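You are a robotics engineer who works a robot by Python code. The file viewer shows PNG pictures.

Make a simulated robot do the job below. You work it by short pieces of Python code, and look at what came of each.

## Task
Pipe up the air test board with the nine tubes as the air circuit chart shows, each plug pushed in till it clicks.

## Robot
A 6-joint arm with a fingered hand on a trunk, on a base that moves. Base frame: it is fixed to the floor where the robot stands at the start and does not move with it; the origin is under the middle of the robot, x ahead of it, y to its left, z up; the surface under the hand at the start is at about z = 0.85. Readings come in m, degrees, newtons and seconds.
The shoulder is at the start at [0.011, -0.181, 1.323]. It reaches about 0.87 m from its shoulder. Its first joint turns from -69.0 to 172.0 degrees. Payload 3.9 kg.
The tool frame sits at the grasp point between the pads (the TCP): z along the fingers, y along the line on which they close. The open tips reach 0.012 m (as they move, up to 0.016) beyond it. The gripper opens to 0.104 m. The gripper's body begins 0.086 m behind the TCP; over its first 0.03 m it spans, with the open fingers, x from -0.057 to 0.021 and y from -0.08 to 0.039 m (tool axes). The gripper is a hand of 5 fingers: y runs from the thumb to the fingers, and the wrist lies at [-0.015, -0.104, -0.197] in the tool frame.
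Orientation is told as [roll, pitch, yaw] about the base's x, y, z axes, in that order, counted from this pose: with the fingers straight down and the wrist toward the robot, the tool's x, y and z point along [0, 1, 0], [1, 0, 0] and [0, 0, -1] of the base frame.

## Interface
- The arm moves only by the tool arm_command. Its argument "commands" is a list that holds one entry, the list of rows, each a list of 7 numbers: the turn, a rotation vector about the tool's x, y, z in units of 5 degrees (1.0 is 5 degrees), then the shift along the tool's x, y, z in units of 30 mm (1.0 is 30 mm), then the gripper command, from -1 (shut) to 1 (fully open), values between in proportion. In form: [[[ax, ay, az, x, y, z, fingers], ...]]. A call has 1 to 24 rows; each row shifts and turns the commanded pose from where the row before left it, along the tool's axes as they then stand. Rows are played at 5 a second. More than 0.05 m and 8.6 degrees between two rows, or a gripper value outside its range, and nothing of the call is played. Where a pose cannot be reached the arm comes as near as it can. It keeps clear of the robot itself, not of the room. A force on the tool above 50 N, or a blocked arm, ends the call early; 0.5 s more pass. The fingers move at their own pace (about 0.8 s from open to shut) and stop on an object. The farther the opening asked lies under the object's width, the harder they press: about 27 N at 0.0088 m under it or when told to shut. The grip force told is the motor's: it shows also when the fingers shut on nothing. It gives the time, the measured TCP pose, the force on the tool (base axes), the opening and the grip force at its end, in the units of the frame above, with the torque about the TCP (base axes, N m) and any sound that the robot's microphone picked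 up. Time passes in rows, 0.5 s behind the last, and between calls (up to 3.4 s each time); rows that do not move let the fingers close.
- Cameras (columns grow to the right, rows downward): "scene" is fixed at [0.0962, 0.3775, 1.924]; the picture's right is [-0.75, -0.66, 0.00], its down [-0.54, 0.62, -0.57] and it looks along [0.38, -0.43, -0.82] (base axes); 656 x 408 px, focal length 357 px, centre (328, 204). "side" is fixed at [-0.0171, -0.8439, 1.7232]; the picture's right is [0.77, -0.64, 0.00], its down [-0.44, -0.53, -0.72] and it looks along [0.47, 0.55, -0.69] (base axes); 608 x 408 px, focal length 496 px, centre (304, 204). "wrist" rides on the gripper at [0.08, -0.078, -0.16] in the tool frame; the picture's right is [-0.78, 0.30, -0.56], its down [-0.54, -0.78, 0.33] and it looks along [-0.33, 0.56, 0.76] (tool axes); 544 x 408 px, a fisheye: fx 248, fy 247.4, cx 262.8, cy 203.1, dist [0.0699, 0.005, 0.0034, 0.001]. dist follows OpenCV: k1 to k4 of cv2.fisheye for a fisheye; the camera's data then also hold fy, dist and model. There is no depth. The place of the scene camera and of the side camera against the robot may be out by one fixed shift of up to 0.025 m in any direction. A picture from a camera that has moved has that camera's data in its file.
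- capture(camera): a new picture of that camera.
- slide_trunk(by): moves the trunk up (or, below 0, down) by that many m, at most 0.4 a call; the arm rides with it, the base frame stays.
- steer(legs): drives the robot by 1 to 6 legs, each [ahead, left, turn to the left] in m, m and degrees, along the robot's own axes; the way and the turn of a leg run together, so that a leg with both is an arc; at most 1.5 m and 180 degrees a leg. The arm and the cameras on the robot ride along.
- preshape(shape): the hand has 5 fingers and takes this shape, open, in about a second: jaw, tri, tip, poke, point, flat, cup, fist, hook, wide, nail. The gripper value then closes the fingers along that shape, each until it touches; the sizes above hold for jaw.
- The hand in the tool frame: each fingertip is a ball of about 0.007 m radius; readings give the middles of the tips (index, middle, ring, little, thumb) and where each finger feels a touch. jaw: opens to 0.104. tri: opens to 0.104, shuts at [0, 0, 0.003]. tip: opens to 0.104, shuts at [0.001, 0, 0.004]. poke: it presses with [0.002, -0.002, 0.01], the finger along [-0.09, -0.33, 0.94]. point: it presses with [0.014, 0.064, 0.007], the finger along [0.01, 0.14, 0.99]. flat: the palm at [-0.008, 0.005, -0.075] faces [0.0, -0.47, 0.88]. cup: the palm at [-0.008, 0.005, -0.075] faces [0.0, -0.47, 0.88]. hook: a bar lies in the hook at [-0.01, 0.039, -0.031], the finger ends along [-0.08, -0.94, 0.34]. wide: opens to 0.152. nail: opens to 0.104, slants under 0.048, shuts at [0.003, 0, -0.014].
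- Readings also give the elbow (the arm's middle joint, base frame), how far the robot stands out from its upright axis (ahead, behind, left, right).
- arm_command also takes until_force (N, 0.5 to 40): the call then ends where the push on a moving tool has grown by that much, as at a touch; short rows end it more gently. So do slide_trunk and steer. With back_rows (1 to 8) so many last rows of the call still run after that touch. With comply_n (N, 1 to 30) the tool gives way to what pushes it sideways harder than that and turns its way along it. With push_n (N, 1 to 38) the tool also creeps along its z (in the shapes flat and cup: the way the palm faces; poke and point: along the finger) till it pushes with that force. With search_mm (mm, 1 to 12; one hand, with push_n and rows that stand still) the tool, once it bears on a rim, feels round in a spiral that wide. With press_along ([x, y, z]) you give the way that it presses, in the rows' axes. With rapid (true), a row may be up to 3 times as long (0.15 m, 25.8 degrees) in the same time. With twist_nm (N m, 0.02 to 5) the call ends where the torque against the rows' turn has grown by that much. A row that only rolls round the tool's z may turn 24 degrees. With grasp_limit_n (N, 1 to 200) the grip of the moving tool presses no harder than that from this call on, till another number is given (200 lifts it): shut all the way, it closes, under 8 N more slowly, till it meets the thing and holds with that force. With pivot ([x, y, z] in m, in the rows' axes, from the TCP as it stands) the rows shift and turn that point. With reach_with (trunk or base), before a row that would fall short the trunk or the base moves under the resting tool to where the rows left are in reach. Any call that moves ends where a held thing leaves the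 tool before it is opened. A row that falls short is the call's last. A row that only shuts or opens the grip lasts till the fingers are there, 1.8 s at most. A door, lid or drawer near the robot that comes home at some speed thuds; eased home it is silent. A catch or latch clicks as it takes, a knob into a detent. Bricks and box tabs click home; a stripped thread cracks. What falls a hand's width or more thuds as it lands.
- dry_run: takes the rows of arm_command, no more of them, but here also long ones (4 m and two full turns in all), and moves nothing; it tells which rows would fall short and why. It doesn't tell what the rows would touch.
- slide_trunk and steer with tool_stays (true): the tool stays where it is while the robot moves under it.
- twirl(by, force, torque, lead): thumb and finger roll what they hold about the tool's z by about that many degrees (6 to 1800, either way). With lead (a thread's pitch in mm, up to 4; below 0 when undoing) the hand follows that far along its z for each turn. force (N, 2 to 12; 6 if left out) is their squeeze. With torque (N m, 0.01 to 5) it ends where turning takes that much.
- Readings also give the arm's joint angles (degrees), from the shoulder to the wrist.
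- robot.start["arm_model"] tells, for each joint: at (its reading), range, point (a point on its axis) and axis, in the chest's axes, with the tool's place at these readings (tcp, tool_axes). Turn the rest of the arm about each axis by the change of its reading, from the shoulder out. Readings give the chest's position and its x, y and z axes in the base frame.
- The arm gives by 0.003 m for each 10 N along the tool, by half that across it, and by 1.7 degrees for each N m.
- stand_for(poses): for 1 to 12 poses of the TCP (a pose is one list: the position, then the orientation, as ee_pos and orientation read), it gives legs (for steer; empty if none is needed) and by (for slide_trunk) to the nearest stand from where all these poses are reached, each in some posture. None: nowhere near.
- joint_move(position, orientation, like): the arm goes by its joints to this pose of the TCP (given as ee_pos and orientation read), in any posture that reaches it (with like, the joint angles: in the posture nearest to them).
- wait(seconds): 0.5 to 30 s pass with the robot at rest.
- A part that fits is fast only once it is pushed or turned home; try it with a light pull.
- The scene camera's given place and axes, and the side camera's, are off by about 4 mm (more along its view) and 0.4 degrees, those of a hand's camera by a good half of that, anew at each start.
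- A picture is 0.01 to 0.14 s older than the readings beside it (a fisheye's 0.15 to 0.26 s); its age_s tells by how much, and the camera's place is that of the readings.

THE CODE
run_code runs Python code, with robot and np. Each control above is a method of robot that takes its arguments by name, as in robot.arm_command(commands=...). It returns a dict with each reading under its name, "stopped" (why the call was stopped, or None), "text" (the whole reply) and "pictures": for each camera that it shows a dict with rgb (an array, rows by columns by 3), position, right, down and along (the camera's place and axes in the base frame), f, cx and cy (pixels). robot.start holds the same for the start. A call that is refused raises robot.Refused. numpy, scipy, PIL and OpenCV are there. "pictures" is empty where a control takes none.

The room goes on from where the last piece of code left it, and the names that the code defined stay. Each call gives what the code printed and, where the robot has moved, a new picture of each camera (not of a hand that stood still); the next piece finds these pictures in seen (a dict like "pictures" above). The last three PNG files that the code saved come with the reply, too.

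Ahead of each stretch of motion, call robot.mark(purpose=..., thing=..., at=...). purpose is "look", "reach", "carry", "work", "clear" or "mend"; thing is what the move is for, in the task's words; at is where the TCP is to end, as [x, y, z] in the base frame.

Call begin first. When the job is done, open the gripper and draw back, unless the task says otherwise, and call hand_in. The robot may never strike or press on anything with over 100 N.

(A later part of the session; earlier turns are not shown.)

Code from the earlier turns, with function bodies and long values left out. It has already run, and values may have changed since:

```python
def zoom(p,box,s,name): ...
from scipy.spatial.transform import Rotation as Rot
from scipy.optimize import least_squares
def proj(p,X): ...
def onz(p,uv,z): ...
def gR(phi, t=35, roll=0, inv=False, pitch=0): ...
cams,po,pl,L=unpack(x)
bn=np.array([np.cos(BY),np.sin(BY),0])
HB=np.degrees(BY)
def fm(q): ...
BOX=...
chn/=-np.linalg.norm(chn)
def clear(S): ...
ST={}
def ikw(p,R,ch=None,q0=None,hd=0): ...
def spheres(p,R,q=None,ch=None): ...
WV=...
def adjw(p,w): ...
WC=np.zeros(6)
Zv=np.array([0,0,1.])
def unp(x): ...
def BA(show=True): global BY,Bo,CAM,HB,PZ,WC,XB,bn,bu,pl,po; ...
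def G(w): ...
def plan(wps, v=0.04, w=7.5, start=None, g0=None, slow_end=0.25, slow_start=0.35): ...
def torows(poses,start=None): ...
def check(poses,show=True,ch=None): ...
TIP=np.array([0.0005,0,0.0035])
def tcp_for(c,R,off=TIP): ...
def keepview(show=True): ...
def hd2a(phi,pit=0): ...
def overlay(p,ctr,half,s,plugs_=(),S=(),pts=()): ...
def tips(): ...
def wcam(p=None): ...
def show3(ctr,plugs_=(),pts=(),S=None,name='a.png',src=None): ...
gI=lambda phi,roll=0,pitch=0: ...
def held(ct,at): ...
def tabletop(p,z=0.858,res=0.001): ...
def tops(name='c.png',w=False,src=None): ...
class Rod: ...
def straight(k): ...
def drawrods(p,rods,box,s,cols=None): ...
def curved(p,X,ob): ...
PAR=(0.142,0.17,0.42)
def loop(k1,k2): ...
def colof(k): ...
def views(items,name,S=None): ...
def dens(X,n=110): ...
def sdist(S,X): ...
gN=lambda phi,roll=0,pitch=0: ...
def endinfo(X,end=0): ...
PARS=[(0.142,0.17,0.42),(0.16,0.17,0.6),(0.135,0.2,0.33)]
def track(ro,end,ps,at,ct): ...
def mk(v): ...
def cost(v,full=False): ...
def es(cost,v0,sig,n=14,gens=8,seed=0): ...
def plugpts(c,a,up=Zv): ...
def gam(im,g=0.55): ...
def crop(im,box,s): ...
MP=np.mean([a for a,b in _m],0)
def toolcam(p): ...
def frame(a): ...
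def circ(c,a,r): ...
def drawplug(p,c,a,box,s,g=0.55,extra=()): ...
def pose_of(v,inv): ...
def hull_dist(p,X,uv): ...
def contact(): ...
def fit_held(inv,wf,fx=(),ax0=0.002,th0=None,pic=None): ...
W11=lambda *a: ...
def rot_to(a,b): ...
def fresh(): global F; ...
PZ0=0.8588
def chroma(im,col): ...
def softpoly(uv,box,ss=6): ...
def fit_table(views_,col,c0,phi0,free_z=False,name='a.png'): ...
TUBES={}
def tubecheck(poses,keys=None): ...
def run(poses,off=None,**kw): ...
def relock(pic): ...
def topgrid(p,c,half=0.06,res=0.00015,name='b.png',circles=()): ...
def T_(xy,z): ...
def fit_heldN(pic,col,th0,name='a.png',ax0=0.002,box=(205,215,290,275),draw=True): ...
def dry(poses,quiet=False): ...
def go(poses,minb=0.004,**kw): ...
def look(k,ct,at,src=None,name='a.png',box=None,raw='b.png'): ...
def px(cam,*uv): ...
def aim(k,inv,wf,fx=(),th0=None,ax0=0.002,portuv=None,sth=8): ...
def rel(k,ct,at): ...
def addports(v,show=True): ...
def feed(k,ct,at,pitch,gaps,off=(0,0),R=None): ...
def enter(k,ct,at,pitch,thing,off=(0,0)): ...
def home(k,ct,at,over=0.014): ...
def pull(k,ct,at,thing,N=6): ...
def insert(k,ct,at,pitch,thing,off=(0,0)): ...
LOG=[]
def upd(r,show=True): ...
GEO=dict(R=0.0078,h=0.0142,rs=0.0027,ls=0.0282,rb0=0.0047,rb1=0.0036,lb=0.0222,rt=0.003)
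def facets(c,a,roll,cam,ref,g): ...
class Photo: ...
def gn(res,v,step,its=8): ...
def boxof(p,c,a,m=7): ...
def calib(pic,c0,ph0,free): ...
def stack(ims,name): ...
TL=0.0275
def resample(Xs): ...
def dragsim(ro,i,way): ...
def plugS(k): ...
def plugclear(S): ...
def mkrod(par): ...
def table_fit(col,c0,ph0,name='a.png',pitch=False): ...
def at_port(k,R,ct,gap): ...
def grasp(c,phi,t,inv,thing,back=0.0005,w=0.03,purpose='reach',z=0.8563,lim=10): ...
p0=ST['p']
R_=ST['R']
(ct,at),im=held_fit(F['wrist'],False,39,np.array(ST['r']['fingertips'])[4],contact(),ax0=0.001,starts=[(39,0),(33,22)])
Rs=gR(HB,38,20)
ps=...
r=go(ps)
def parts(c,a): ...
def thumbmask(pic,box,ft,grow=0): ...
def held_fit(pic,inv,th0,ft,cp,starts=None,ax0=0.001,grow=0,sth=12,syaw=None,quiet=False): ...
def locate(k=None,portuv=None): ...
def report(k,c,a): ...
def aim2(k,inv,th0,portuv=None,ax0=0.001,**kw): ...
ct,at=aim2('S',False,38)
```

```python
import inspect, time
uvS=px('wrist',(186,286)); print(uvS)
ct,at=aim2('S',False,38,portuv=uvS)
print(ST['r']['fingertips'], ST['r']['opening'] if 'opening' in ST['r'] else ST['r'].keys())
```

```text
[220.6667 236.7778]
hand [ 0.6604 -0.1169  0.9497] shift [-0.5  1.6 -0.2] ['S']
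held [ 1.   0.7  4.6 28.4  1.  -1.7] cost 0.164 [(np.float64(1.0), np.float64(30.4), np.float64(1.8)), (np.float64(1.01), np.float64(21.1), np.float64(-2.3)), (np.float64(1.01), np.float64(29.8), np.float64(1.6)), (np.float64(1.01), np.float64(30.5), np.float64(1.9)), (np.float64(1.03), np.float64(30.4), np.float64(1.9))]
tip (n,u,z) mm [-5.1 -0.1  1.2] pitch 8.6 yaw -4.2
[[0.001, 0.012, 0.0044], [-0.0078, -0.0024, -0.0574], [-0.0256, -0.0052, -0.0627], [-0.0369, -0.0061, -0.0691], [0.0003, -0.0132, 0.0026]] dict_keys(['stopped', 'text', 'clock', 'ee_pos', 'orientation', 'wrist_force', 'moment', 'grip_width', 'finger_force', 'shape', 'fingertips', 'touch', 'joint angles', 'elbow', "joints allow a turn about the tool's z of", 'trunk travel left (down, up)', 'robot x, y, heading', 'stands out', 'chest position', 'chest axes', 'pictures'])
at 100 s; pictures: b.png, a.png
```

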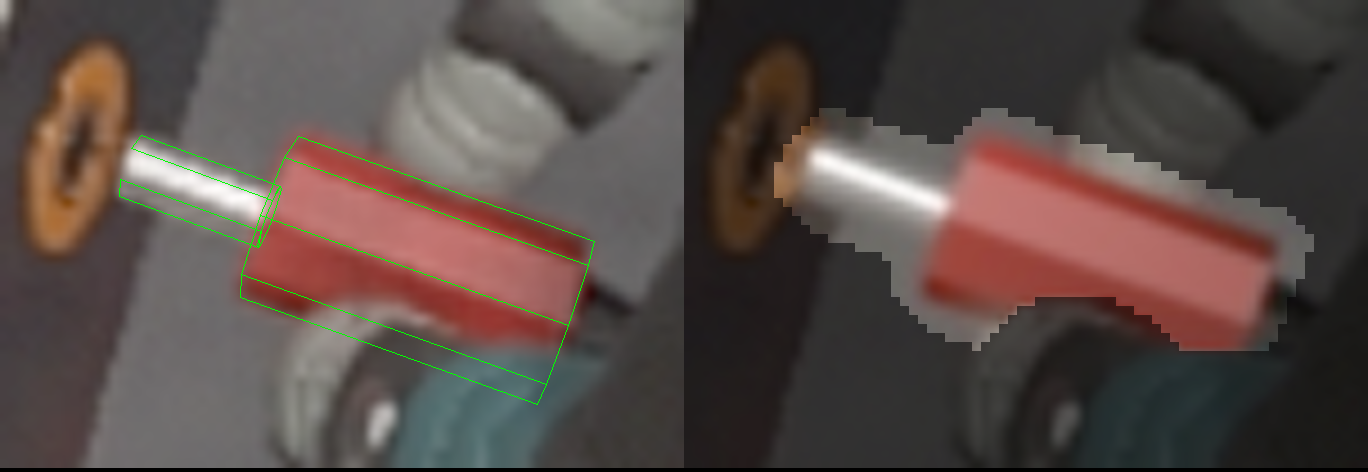

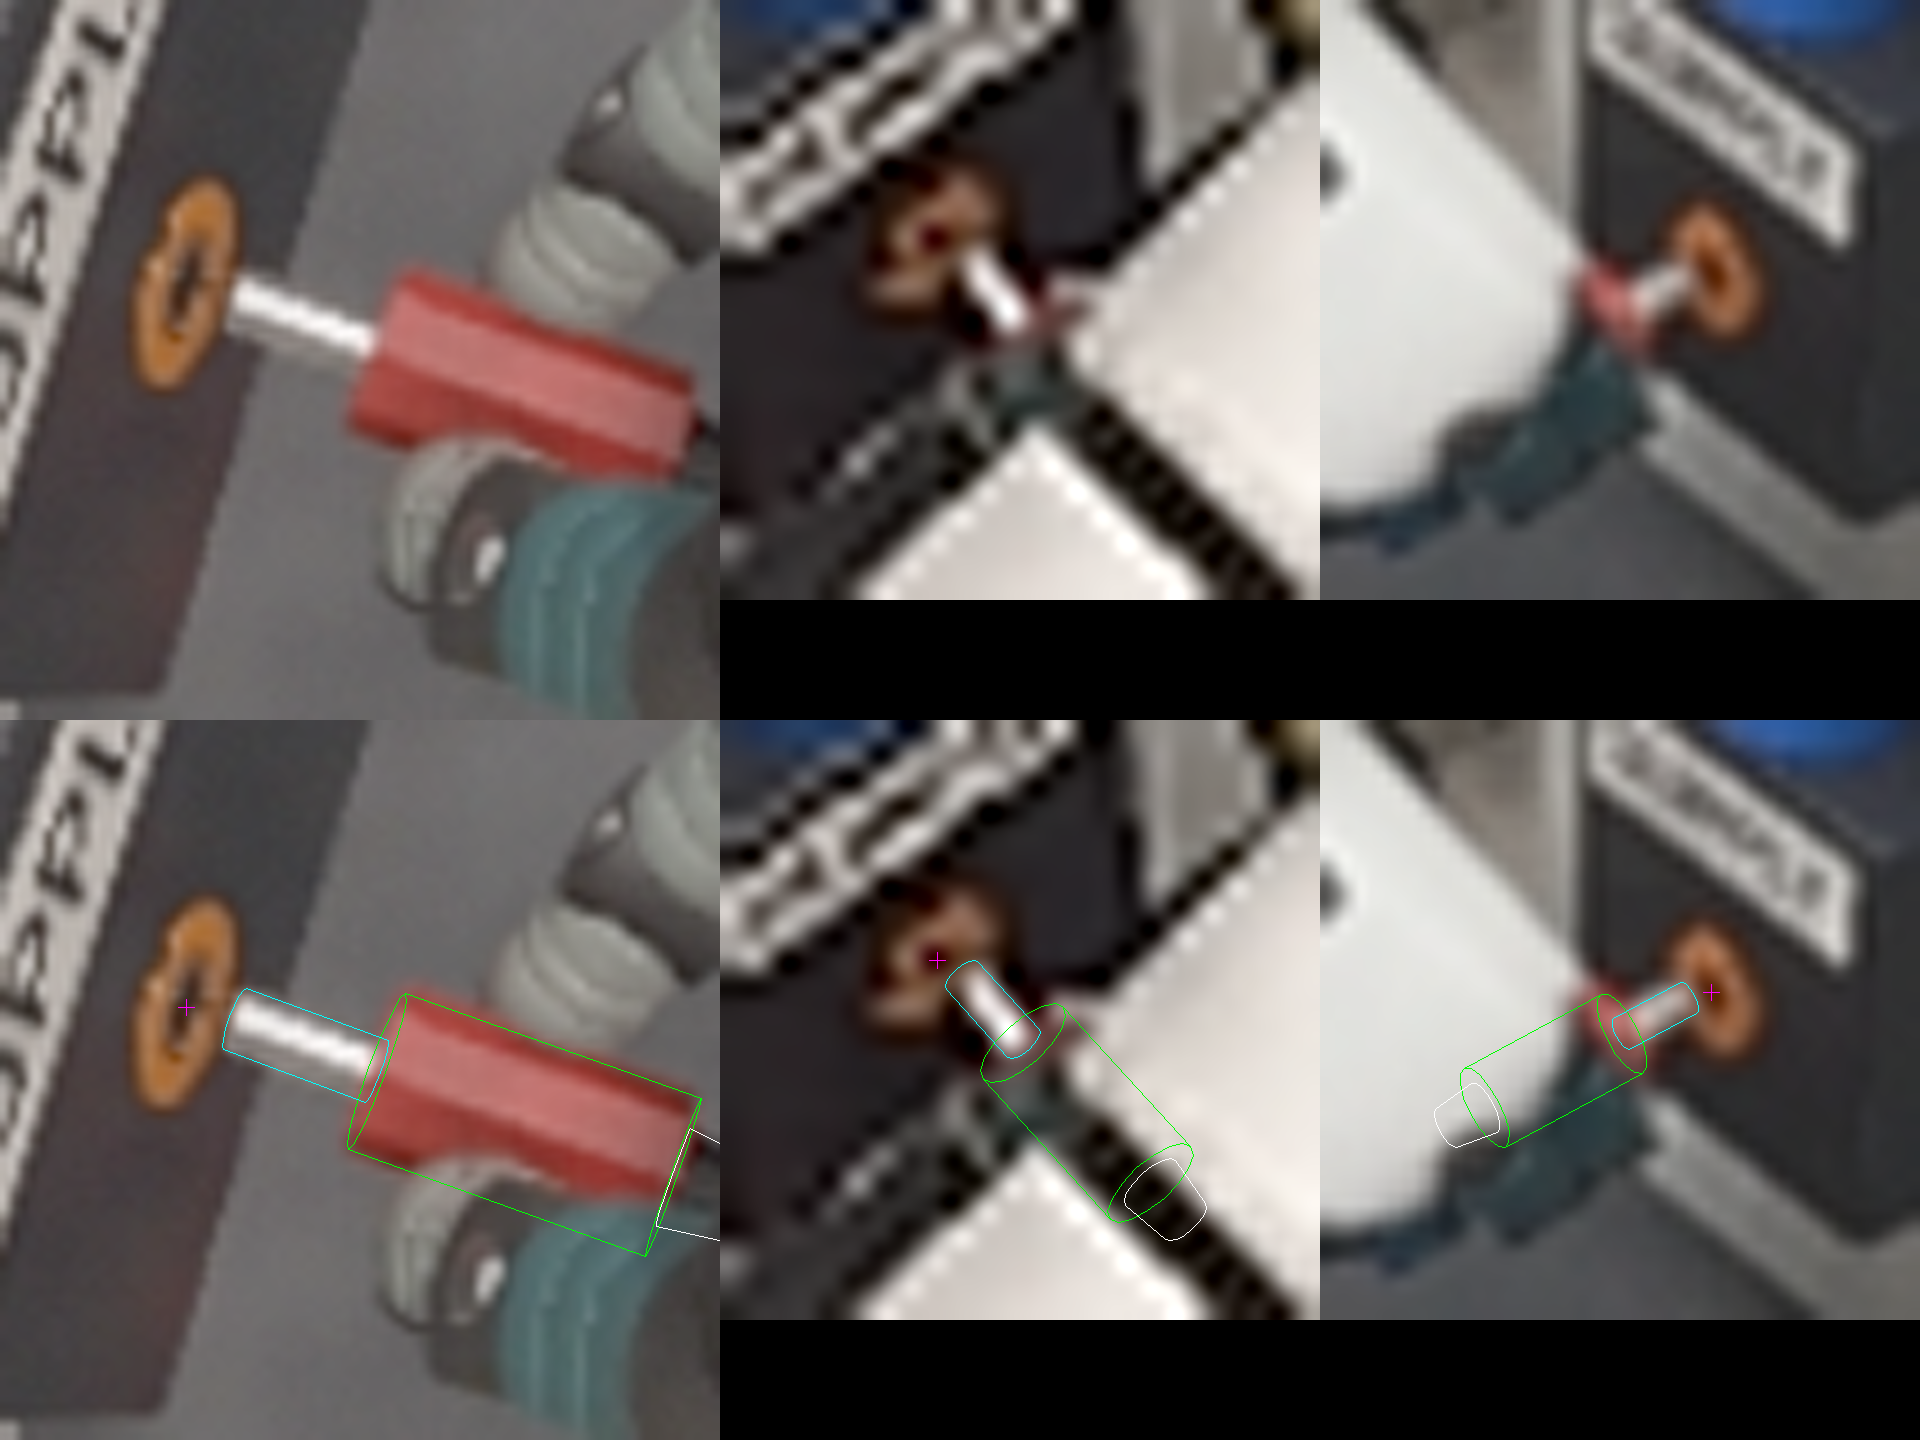

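```python
d=enter('S',ct,at,4.0,'red tube plug into SUPPLY',off=(0,-0.0002))
print(ST['r']['wrist_force'])
```

```text
rows 8 ikerr 0.0000 limit margin 16 maxdq 5 board 0.013 table 0.094 min j4 68 min|j6| 87 end [48, -7, 68, -27, -87, 106]
t 101.9 p [0.6706, -0.1201, 0.9536] o [33.3, 19.6, -91.2] F [0.6, -0.1, 0.2] w 0.0071 9.6 q [46, -7, 71, -28, -88, 105] | joints allow a turn about the tool's z of: [70.0, -230.0] / stopped in row 7: the force on the tool changed by as much as was asked; the commanded pose now lies on the row's line, as far along as the tool got
   off goal mm [-3.7 -0.2  1.2] deg [-0.1 -0.2 -0.1]
tip [ 5.3 -0.5  2.8] M [0.03, -0.02, -0.01]
[0.6, -0.1, 0.2]
at 102 s; pictures: scene, wrist, side
```

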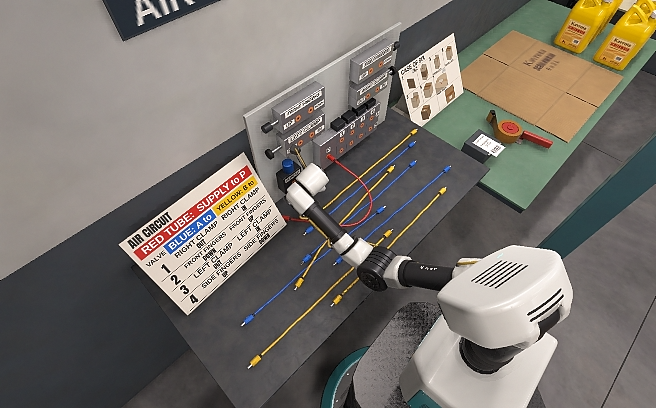

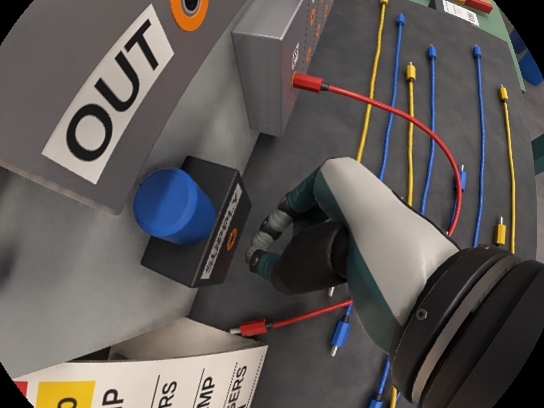

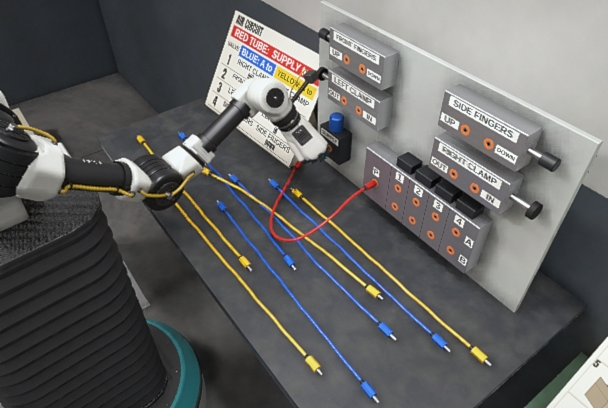

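```python
import re
for r in LOG:
    m=re.search(r'touch: (.*)',r['text'])
    print(r['clock'],r['ee_pos'],r['orientation'],r['wrist_force'],r['grip_width'],r['finger_force'],r['fingertips'][0],r['fingertips'][4],m.group(1) if m else None)
fresh(); relock(F['wrist']); print(ST['p'])
W=wcam(F['wrist']); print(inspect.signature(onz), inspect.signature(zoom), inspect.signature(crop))
print(onz(W,(255,328),PZ0),onz(W,(233,331),PZ0))
tops(src=F)
print(BOX)
```

```text
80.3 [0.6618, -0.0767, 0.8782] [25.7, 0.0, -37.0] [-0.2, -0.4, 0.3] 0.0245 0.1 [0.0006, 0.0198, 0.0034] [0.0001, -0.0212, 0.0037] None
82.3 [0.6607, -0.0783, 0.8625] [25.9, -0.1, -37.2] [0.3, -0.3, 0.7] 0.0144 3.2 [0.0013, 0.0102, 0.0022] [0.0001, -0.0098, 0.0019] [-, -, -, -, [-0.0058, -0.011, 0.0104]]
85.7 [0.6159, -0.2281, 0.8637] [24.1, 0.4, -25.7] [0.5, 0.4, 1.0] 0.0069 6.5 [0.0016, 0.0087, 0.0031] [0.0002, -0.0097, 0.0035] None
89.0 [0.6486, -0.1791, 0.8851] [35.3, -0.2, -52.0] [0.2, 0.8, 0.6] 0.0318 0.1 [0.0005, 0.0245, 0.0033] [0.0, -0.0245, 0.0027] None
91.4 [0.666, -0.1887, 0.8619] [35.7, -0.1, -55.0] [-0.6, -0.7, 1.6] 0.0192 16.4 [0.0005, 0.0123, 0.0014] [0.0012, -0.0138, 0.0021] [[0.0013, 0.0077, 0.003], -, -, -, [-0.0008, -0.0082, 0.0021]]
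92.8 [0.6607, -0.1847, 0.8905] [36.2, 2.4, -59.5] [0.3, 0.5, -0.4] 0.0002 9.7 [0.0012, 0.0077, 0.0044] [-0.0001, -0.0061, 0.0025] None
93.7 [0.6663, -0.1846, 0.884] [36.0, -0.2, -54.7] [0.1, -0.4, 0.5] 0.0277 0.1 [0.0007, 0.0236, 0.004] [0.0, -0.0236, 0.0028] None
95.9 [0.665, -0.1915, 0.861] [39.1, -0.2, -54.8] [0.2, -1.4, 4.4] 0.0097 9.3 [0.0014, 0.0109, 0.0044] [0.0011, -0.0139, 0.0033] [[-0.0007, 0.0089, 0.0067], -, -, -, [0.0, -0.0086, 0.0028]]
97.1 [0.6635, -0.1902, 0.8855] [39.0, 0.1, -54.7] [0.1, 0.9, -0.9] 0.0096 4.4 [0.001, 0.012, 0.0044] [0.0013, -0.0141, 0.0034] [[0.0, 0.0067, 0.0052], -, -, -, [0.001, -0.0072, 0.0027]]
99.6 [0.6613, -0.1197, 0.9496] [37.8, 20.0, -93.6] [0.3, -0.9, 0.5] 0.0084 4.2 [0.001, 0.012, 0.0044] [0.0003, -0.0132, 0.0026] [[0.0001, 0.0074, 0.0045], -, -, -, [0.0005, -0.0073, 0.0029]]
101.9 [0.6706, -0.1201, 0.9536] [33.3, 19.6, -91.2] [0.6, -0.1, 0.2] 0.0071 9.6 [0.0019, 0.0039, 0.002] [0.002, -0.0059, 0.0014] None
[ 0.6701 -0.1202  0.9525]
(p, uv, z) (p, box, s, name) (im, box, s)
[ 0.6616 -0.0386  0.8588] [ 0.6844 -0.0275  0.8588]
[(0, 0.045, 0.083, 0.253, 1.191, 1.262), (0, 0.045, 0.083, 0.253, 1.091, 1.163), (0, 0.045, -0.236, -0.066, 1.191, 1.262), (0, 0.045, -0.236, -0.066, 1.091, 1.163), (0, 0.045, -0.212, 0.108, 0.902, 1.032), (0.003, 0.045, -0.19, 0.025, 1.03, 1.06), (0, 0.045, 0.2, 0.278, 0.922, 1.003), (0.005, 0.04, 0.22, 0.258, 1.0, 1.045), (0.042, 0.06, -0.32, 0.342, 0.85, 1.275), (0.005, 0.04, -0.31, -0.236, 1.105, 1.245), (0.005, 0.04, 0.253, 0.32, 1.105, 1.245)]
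at 102 s; pictures: c.png
```

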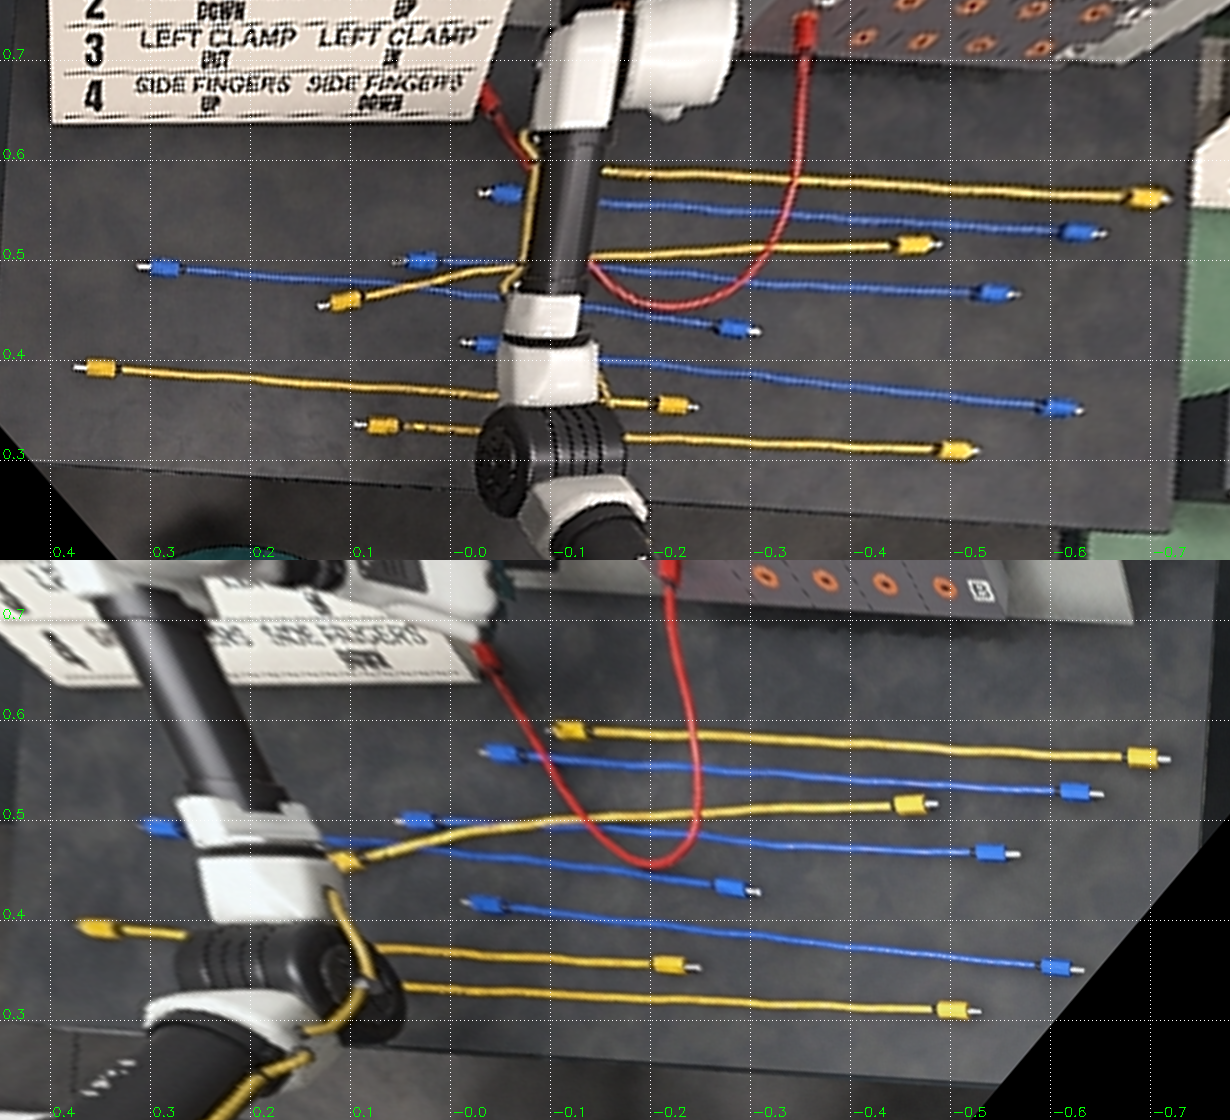

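```python
W=wcam(F['wrist'])
c,ph=fit_table([W],'r',(0.662,-0.039),26,name='a.png')
topgrid(W,(0.62,-0.08),half=0.1,res=0.0002,name='b.png')
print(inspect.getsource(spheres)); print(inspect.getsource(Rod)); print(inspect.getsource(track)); print(PAR,PARS,TUBES.keys(),GEO,TIP,chn)
```

```text
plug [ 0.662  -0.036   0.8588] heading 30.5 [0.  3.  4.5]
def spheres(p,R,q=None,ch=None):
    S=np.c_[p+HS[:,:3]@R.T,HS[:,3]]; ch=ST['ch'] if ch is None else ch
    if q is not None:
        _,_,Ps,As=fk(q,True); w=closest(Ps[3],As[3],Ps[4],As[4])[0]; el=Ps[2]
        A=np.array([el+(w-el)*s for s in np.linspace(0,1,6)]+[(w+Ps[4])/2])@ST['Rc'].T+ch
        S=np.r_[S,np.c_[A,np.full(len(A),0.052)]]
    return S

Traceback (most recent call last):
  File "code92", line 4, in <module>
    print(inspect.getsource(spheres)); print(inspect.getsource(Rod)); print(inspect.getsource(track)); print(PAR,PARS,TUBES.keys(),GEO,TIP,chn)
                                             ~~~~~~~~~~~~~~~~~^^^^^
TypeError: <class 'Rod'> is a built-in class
at 102 s; pictures: a.png, b.png
```

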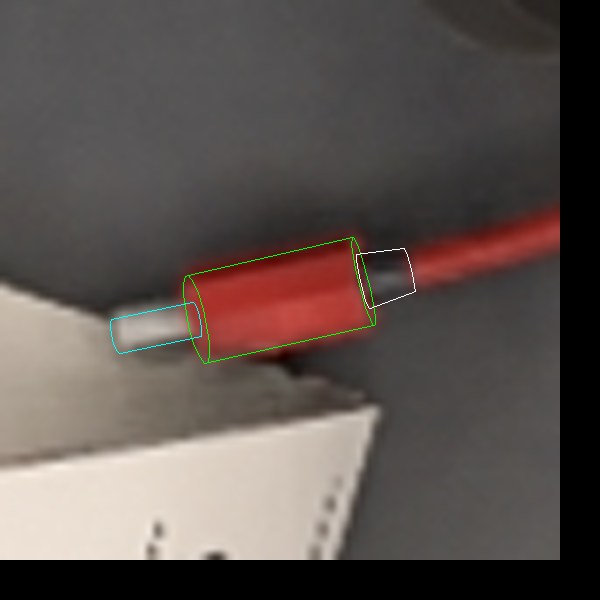

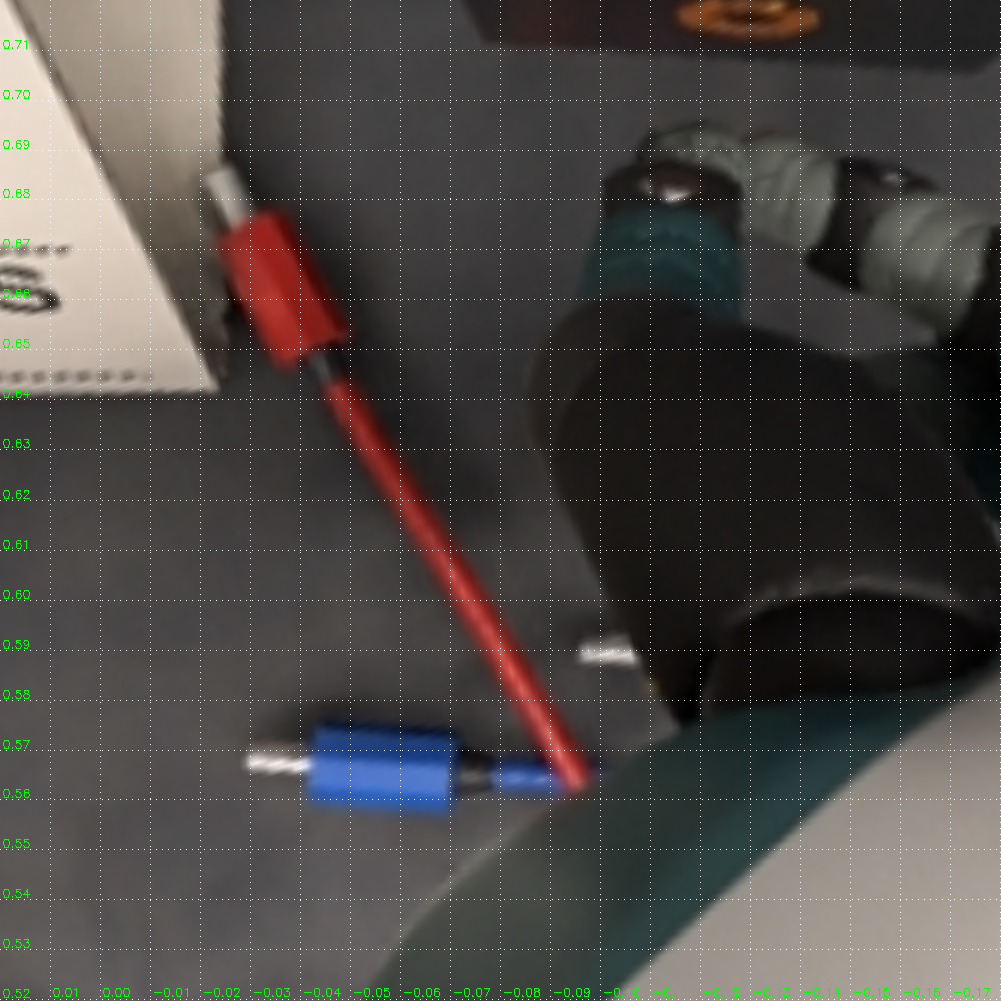

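```python
ST['g']=-1
R1=gR(30,35); t1=np.array([0.626,-0.0565,0.8568]); p1=tcp_for(t1,R1)
pa=plan([(ST['p']+[-0.025,0.015,-0.005],gR(10,35,10),G(0.02)),(p1+[-0.002,-0.002,0.035],R1,G(0.022)),(p1,R1,G(0.02))],v=0.035)
pa+= [(p1,R1,-1),(p1,R1,-1)]
R2=gR(17,36); t2=np.array([0.624,-0.150,0.8575]); p2=tcp_for(t2,R2)
pb=plan([(p1+[-0.006,-0.015,0.018],R1,-1),(p2+[0,0.015,0.018],R2,-1),(p2,R2,-1)],v=0.025,start=(p1,R1),g0=-1)
pb+=[(p2,R2,G(0.022)),(p2,R2,G(0.028))]
R3=gR(20,38); p3=tcp_for(np.array([0.660,-0.136,PZ0+0.024]),R3)
pc=plan([(p2+[0.004,0.001,0.022],R2,G(0.03)),(p3,R3,G(0.03))],v=0.025,start=(p2,R2),g0=G(0.028))
o=check(pa+pb+pc); print(len(pa),len(pb),len(pc), dry(pa+pb,True))
```

```text
rows 21 ikerr 0.0000 limit margin 8 maxdq 7 board 0.029 table 0.009 min j4 75 min|j6| 60 end [30, -5, 77, -33, -62, 88]
would fall short: row 5, 6, 7 (row 5: the arm would meet the robot's body; short by 0.027 m and 7.0 degrees; another posture of the arm reaches the last pose; with reach_with the robot looks for a place from which the rows are in reach)
9 8 4 False
at 102 s; pictures: scene, wrist, side
```

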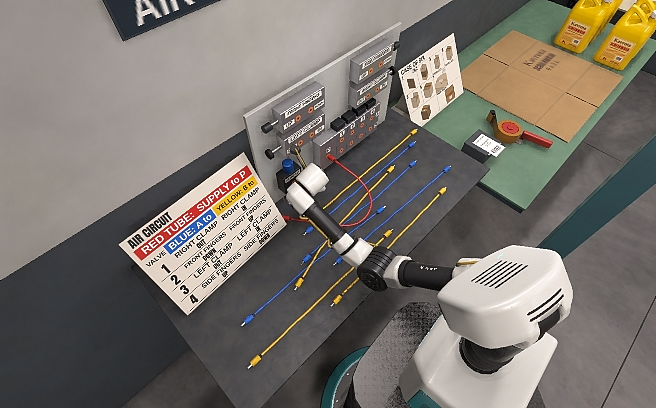

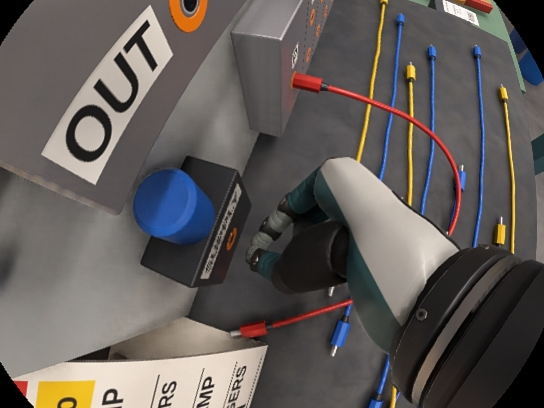

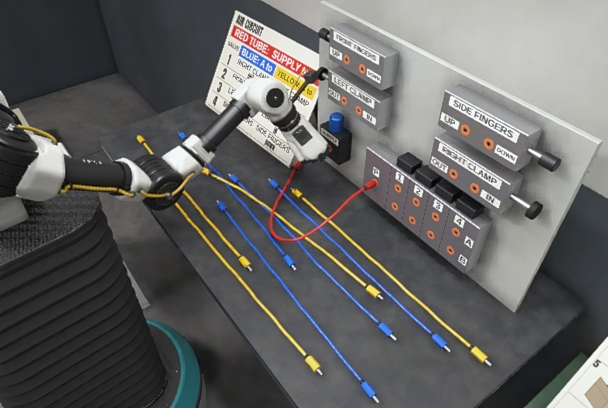

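```python
for ph in (20,30,40):
    for t in (15,25,35):
        for ro in (0,10):
            R=gR(ph,t,ro); q,e=ikw(tcp_for(t1,R),R,None,ST['q']); print(ph,t,ro,fm(q),'%.3f'%e, np.round(clear(spheres(tcp_for(t1,R),R,q)),3))
```

```text
20 15 0 [37, -17, 65, -47, -79, 82] 0.000 [0.032 0.013]
20 15 10 [39, -14, 67, -34, -85, 80] 0.000 [0.032 0.009]
20 25 0 [31, -17, 73, -47, -71, 85] 0.000 [0.035 0.012]
20 25 10 [33, -14, 75, -34, -78, 83] 0.000 [0.035 0.008]
20 35 0 [25, -17, 79, -46, -62, 90] 0.000 [0.037 0.009]
20 35 10 [27, -14, 81, -33, -69, 88] 0.000 [0.038 0.006]
30 15 0 [35, -16, 70, -42, -75, 71] 0.000 [0.035 0.013]
30 15 10 [38, -12, 70, -29, -83, 69] 0.000 [0.035 0.009]
30 25 0 [29, -15, 78, -38, -68, 73] 0.000 [0.038 0.012]
30 25 10 [32, -12, 78, -26, -76, 72] 0.000 [0.038 0.008]
30 35 0 [24, -14, 83, -35, -60, 77] 0.000 [0.04  0.009]
30 35 10 [27, -11, 84, -23, -69, 76] 0.000 [0.04  0.006]
40 15 0 [33, -14, 75, -35, -73, 59] 0.000 [0.038 0.013]
40 15 10 [37, -11, 73, -23, -81, 58] 0.000 [0.037 0.009]
40 25 0 [28, -13, 82, -29, -67, 61] 0.000 [0.04  0.012]
40 25 10 [32, -9, 80, -18, -76, 61] 0.000 [0.039 0.008]
40 35 0 [23, -11, 87, -22, -60, 64] 0.000 [0.042 0.009]
40 35 10 [27, -8, 86, -12, -69, 65] 0.000 [0.042 0.006]
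at 102 s; pictures: none, as the robot has not moved
```

```python
R1=gR(38,33,8); t1=np.array([0.626,-0.0565,0.8580]); p1=tcp_for(t1,R1)
pa=plan([(ST['p']+[-0.02,0.012,-0.005],gR(18,34,18),G(0.02)),(p1+[-0.002,-0.002,0.035],gR(38,33,10),G(0.022)),(p1,R1,G(0.018))],v=0.035)
pa+= [(p1,R1,-1),(p1,R1,-1)]
R2=gR(22,36,5); t2=np.array([0.624,-0.152,0.8585]); p2=tcp_for(t2,R2)
pb=plan([(p1+[-0.006,-0.015,0.018],R1,-1),(p2+[0,0.015,0.018],gR(25,35,7),-1),(p2,R2,-1)],v=0.025,start=(p1,R1),g0=-1)
pb+=[(p2,R2,G(0.02)),(p2+[0,0,0.003],R2,G(0.028))]
R3=gR(23,38,2); p3=tcp_for(np.array([0.660,-0.138,PZ0+0.024]),R3)
pc=plan([(p2+[0.004,0.001,0.024],R2,G(0.03)),(p3,R3,G(0.03))],v=0.025,start=(p2+[0,0,0.003],R2),g0=G(0.028))
o=check(pa+pb+pc); ok=dry(pa+pb+pc); print(len(pa),len(pb),len(pc),ok)
if ok:
    robot.mark(purpose='mend',thing='red tube, drawn away from the chart',at=p3.tolist())
    r=run(pa+pb+pc)
```

```text
rows 22 ikerr 0.0000 limit margin 14 maxdq 7 board 0.025 table 0.009 min j4 74 min|j6| 63 end [30, -4, 79, -26, -63, 84]
every row is in reach
10 8 4 True
t 108.5 p [0.6571, -0.1394, 0.8853] o [37.7, 2.2, -67.1] F [0.2, 0.2, 0.2] w 0.032 0.2 q [30, -4, 78, -27, -63, 84] | joints allow a turn about the tool's z of: [110.0, -180.0]
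   off goal mm [-0.6 -0.3  0.1] deg [ 0.1  0.4 -0.1]
at 109 s; pictures: scene, wrist, side
```

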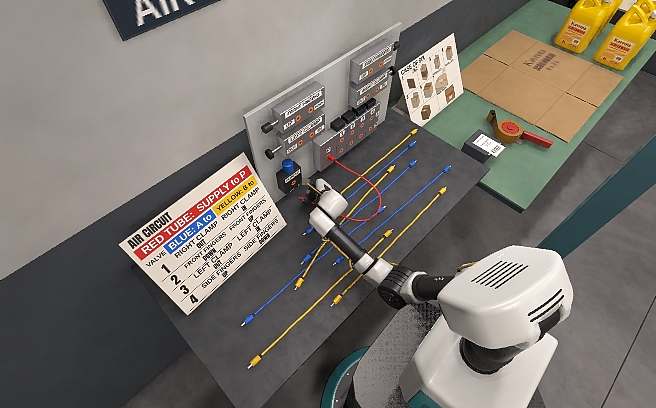

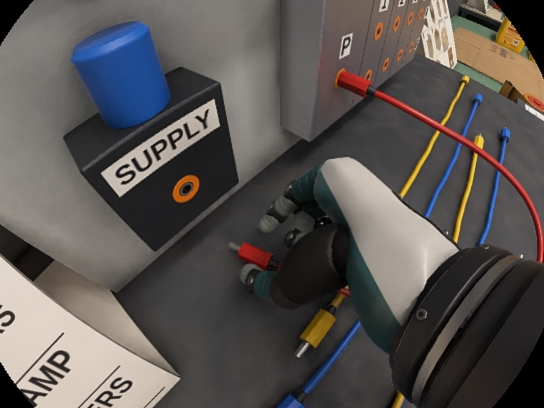

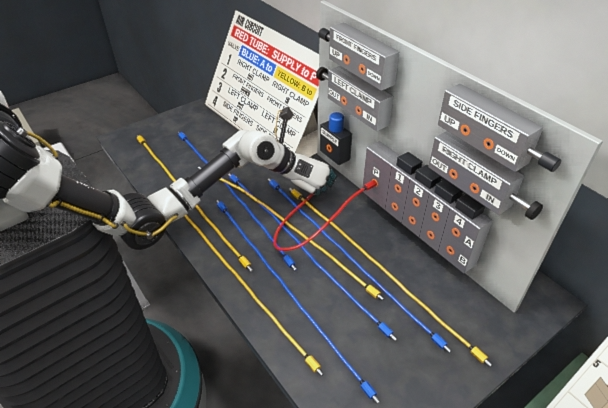

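```python
fresh(); relock(F['wrist']); W=wcam(F['wrist'])
c0=onz(W,(256,255),PZ0); c1=onz(W,(232,246),PZ0); ph0=np.degrees(np.arctan2(*(c1-c0)[1::-1])); print(c0,ph0)
c,ph=table_fit('r',c0,ph0,pitch=True)
zoom(F['wrist'],(156,160,216,218),14,'b.png')
print('S pred',proj(W,po['S']),'P pred',proj(W,po['P']))
```

```text
[ 0.6665 -0.1394  0.8588] 17.728294180543422
plug [ 0.6665 -0.1384  0.8588] heading 14.0 [ 0.   1.  -3.7]
refined [ 0.6661 -0.1386  0.8577] heading 14.2 [-0.4 -0.2  0.2  9.3 -0.5 -1.1] cost 0.07
S pred [[188.7201 190.7488]] P pred [[340.8605  80.3089]]
at 109 s; pictures: a.png, b.png
```

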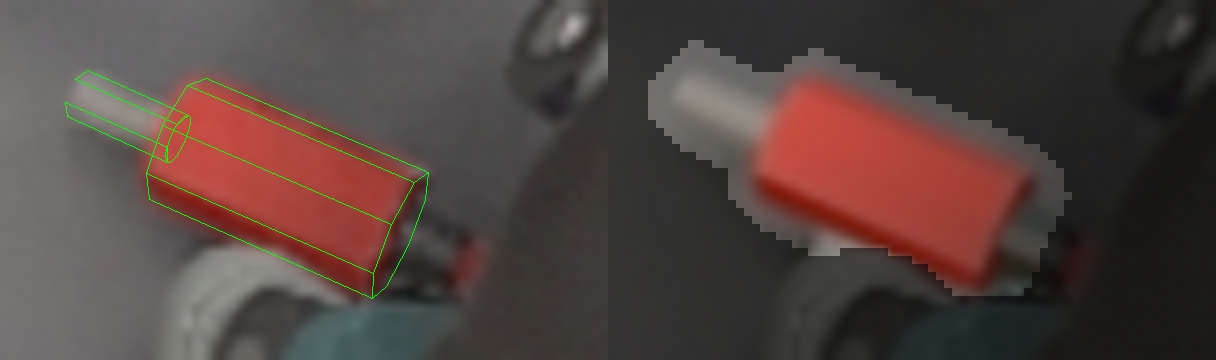

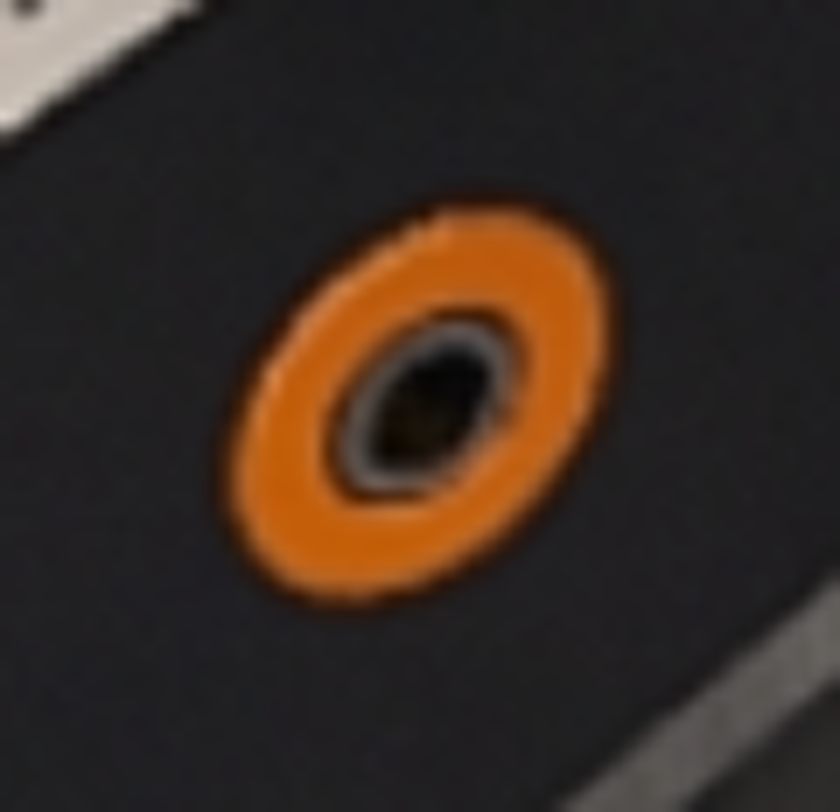

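```python
v=dict(pic=F['wrist'],p=ST['p'].copy(),R=ST['R'].copy()); addports(v); WV.append(v); old=dict(po); BA()
print({k:((po[k]-old[k])*1000).round(1) for k in ('S','P','B1','LO')})
for v in WV:
    pa=adjw(v['pic'],WC); print(v['p'].round(3),{k:(uv-proj(pa,po[k])[0]).round(1).tolist() for k,uv in v['obs'].items() if k in('S','P','A1','B1')})
print(ST['r']['ee_pos'],ST['p'],ST['goal'][0])
```

```text
S [-2.2 -1.5]; 
cost 49.231402685661514 WC [-0.0024 -0.0012  0.0009  0.0015  0.0018  0.0004] [0.0006 0.0005 0.0006 0.0015 0.0012 0.0013] 
board [ 0.6812 -0.3598  0.93  ] -3.6725648790153267 [0.0005 0.0005 0.0006 0.0018] PZ 0.8589178288288152 0.000813195906973313
[[ 0.0584  0.0953 -0.063   0.1902 -0.483  -0.3652]
 [ 0.154   0.2563  0.2541  1.359  -0.534  -1.1405]
 [-0.5871 -0.3578  1.2371 -0.3937  2.0513 -0.8492]
 [-0.2226 -0.2931 -0.4041 -0.4379  0.3699  1.3453]
 [ 0.427   0.5266  0.5387  0.9082 -0.3697  0.1312]
 [ 0.1863 -0.6069 -0.1302 -0.6302 -0.4291  2.7047]
 [-0.3312  0.234   1.5207  0.3576  3.025  -0.5191]
 [-0.42   -0.4681 -1.0091 -0.7154  0.3345  0.1966]
 [ 0.3724 -1.2115 -0.458  -1.6318 -1.9024  0.8606]
 [-0.3833  0.9406 -0.4439  0.6131  0.4924 -1.2211]
 [ 0.6098  0.4402  0.1463  0.4685 -0.6161  0.1097]]
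{'S': array([ 0.5, -0.1,  0.1]), 'P': array([0.4, 0. , 0.2]), 'B1': array([ 0.3, -0. ,  0.2]), 'LO': array([0.5, 0. , 0.2])}
[ 0.362 -0.25   1.318] {'S': [-0.3, -0.1], 'P': [-0.3, -0.0], 'A1': [-0.4, -0.0], 'B1': [-0.1, -0.1]}
[ 0.364 -0.3    1.231] {'P': [-0.5, -0.5], 'A1': [-0.3, -0.5], 'B1': [-0.4, -0.3]}
[ 0.468 -0.561  1.08 ] {}
[ 0.559 -0.636  0.975] {}
[ 0.609 -0.656  0.881] {}
[ 0.574 -0.46   1.019] {'P': [0.2, 0.8], 'A1': [-0.3, 0.7], 'B1': [-0.1, 0.6]}
[ 0.643 -0.285  0.957] {'A1': [1.3, 0.8], 'B1': [0.7, 0.6]}
[ 0.647 -0.182  0.883] {'S': [1.4, 1.1], 'A1': [-0.5, 1.3], 'B1': [-0.3, 0.9]}
[ 0.579 -0.083  0.89 ] {'S': [-0.9, 1.9], 'A1': [-1.0, 1.9], 'B1': [-1.0, 1.7]}
[ 0.616 -0.227  0.863] {'S': [1.2, -1.0], 'A1': [0.0, -1.2], 'B1': [0.2, -1.2]}
[ 0.657 -0.138  0.886] {'S': [-1.3, -1.0]}
[0.6571, -0.1394, 0.8853] [ 0.6567 -0.1384  0.8857] [ 0.6577 -0.1391  0.8852]
at 109 s; pictures: none, as the robot has not moved
```

```python
ST['p']=(ST['p']+np.array(ST['r']['ee_pos'])+ST['goal'][0])/3+0
W=wcam(F['wrist'])
# plug place relative to the hand as the picture shows it
p_rl=np.array(F['wrist']['position'])-ST['R']@MP; c=c+(ST['p']-p_rl)*[1,1,0]; print(c,ph)
r=grasp(c,ph,39,False,'red tube plug for SUPPLY',purpose='mend',z=0.8560)
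print(r['text'].split('touch:')[1].split('\n')[0])
```

```text
[ 0.6666 -0.1392  0.8577] 14.230292400339312
rows 7 ikerr 0.0000 limit margin 16 maxdq 12 board 0.038 table 0.004 min j4 69 min|j6| 58 end [31, -6, 69, -40, -58, 99]
Traceback (most recent call last):
  File "code99", line 5, in <module>
    r=grasp(c,ph,39,False,'red tube plug for SUPPLY',purpose='mend',z=0.8560)
  File "code83", line 8, in grasp
    r=run(ps,grasp_limit_n=lim); print('contact',(ST['p']+ST['R']@contact()),r['fingertips'][0],r['fingertips'][4]); return r
  File "code49", line 7, in run
    r=upd(robot.arm_command(commands=[rows[i:i+sz]],**kw))
          ~~~~~~~~~~~~~~~~~^^^^^^^^^^^^^^^^^^^^^^^^^^^^^^
Refused: row 1 steps farther than a row can; nothing moved
at 109 s; pictures: scene, wrist, side
```

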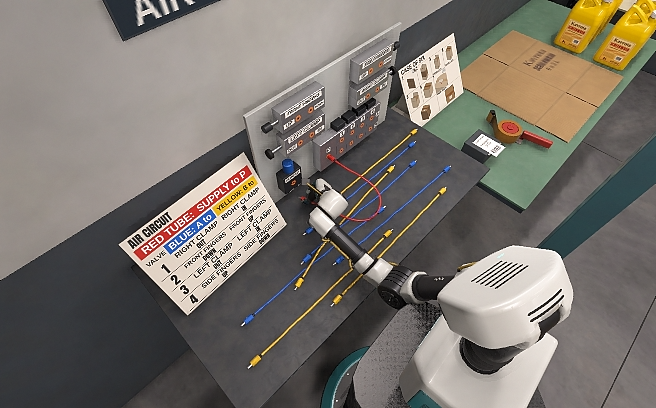

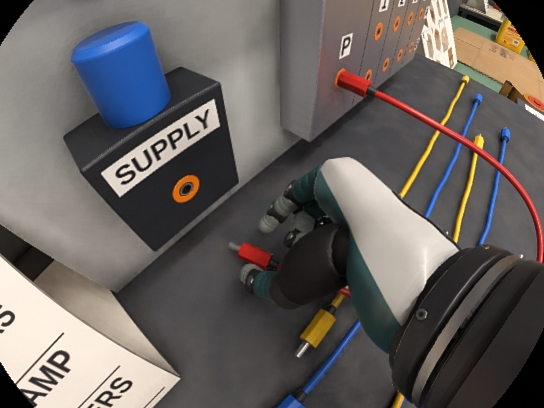

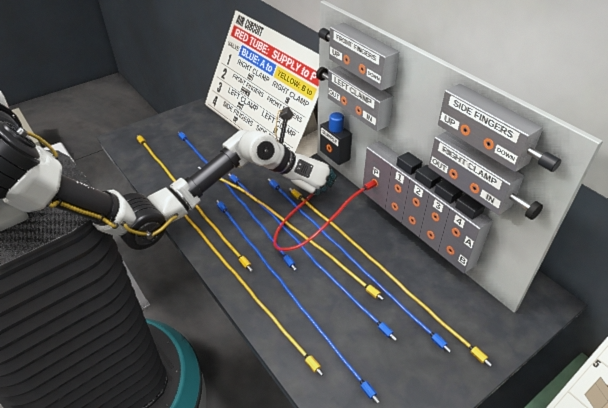

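```python
def rmix(Ra,Rb,s): return Ra@Rot.from_rotvec(Rot.from_matrix(Ra.T@Rb).as_rotvec()*s).as_matrix()
def grasp(c,phi,t,inv,thing,back=0.0005,w=0.03,purpose='reach',z=0.8562,lim=10,roll=0):
    R=gR(phi,t,roll,inv); p=tcp_for(np.r_[(np.array(c)-hd2a(phi)*back)[:2],z],R); d=p-ST['p']; R0=ST['R']
    ps=[(ST['p']+d*[0.6,0.6,0.15],rmix(R0,R,0.5),G(w)),(ST['p']+d*[1,1,0.45],rmix(R0,R,0.95),G(w)),(ST['p']+d*[1,1,0.8],R,G(w-0.004)),(p,R,G(w-0.006)),(p,R,-1),(p,R,-1),(p,R,-1)]
    robot.mark(purpose=purpose,thing=thing,at=p.tolist())
    o=check(ps)
    if o[:,0].max()>0.002 or o[:,3].min()<0.003 or not dry(ps,True): print('NOT RUN'); return
    r=run(ps,grasp_limit_n=lim); print('contact',(ST['p']+ST['R']@contact()),r['fingertips'][0],r['fingertips'][4],touch()); return r
def touch():
    m=re.search(r'touch: (.*)',ST['r']['text']); return m.group(1) if m else None
r=grasp(c,ph,39,False,'red tube plug for SUPPLY',purpose='mend',z=0.8560)
```

```text
rows 7 ikerr 0.0000 limit margin 17 maxdq 7 board 0.036 table 0.004 min j4 69 min|j6| 58 end [31, -6, 69, -40, -58, 99]
t 110.8 p [0.6652, -0.1416, 0.8602] o [39.6, 0.0, -75.5] F [-1.0, 1.0, 4.1] w 0.0176 9.9 q [31, -6, 69, -40, -58, 99] | mean force: [-1.09, 0.81, 3.48] / touch: [[0.0008, 0.0079, 0.0022], -, -, -, [-0.0003, -0.0096, 0.0047]] / joints allow a turn about the tool's z of: [100.0, -230.0]
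   off goal mm [ 1.6 -1.6  1.8] deg [ 0.1 -0.6  0.3]
contact [ 0.6673 -0.1402  0.8577] [0.0011, 0.0125, 0.0022] [0.0022, -0.0134, 0.0027] [[0.0008, 0.0079, 0.0022], -, -, -, [-0.0003, -0.0096, 0.0047]]
at 111 s; pictures: scene, wrist, side
```

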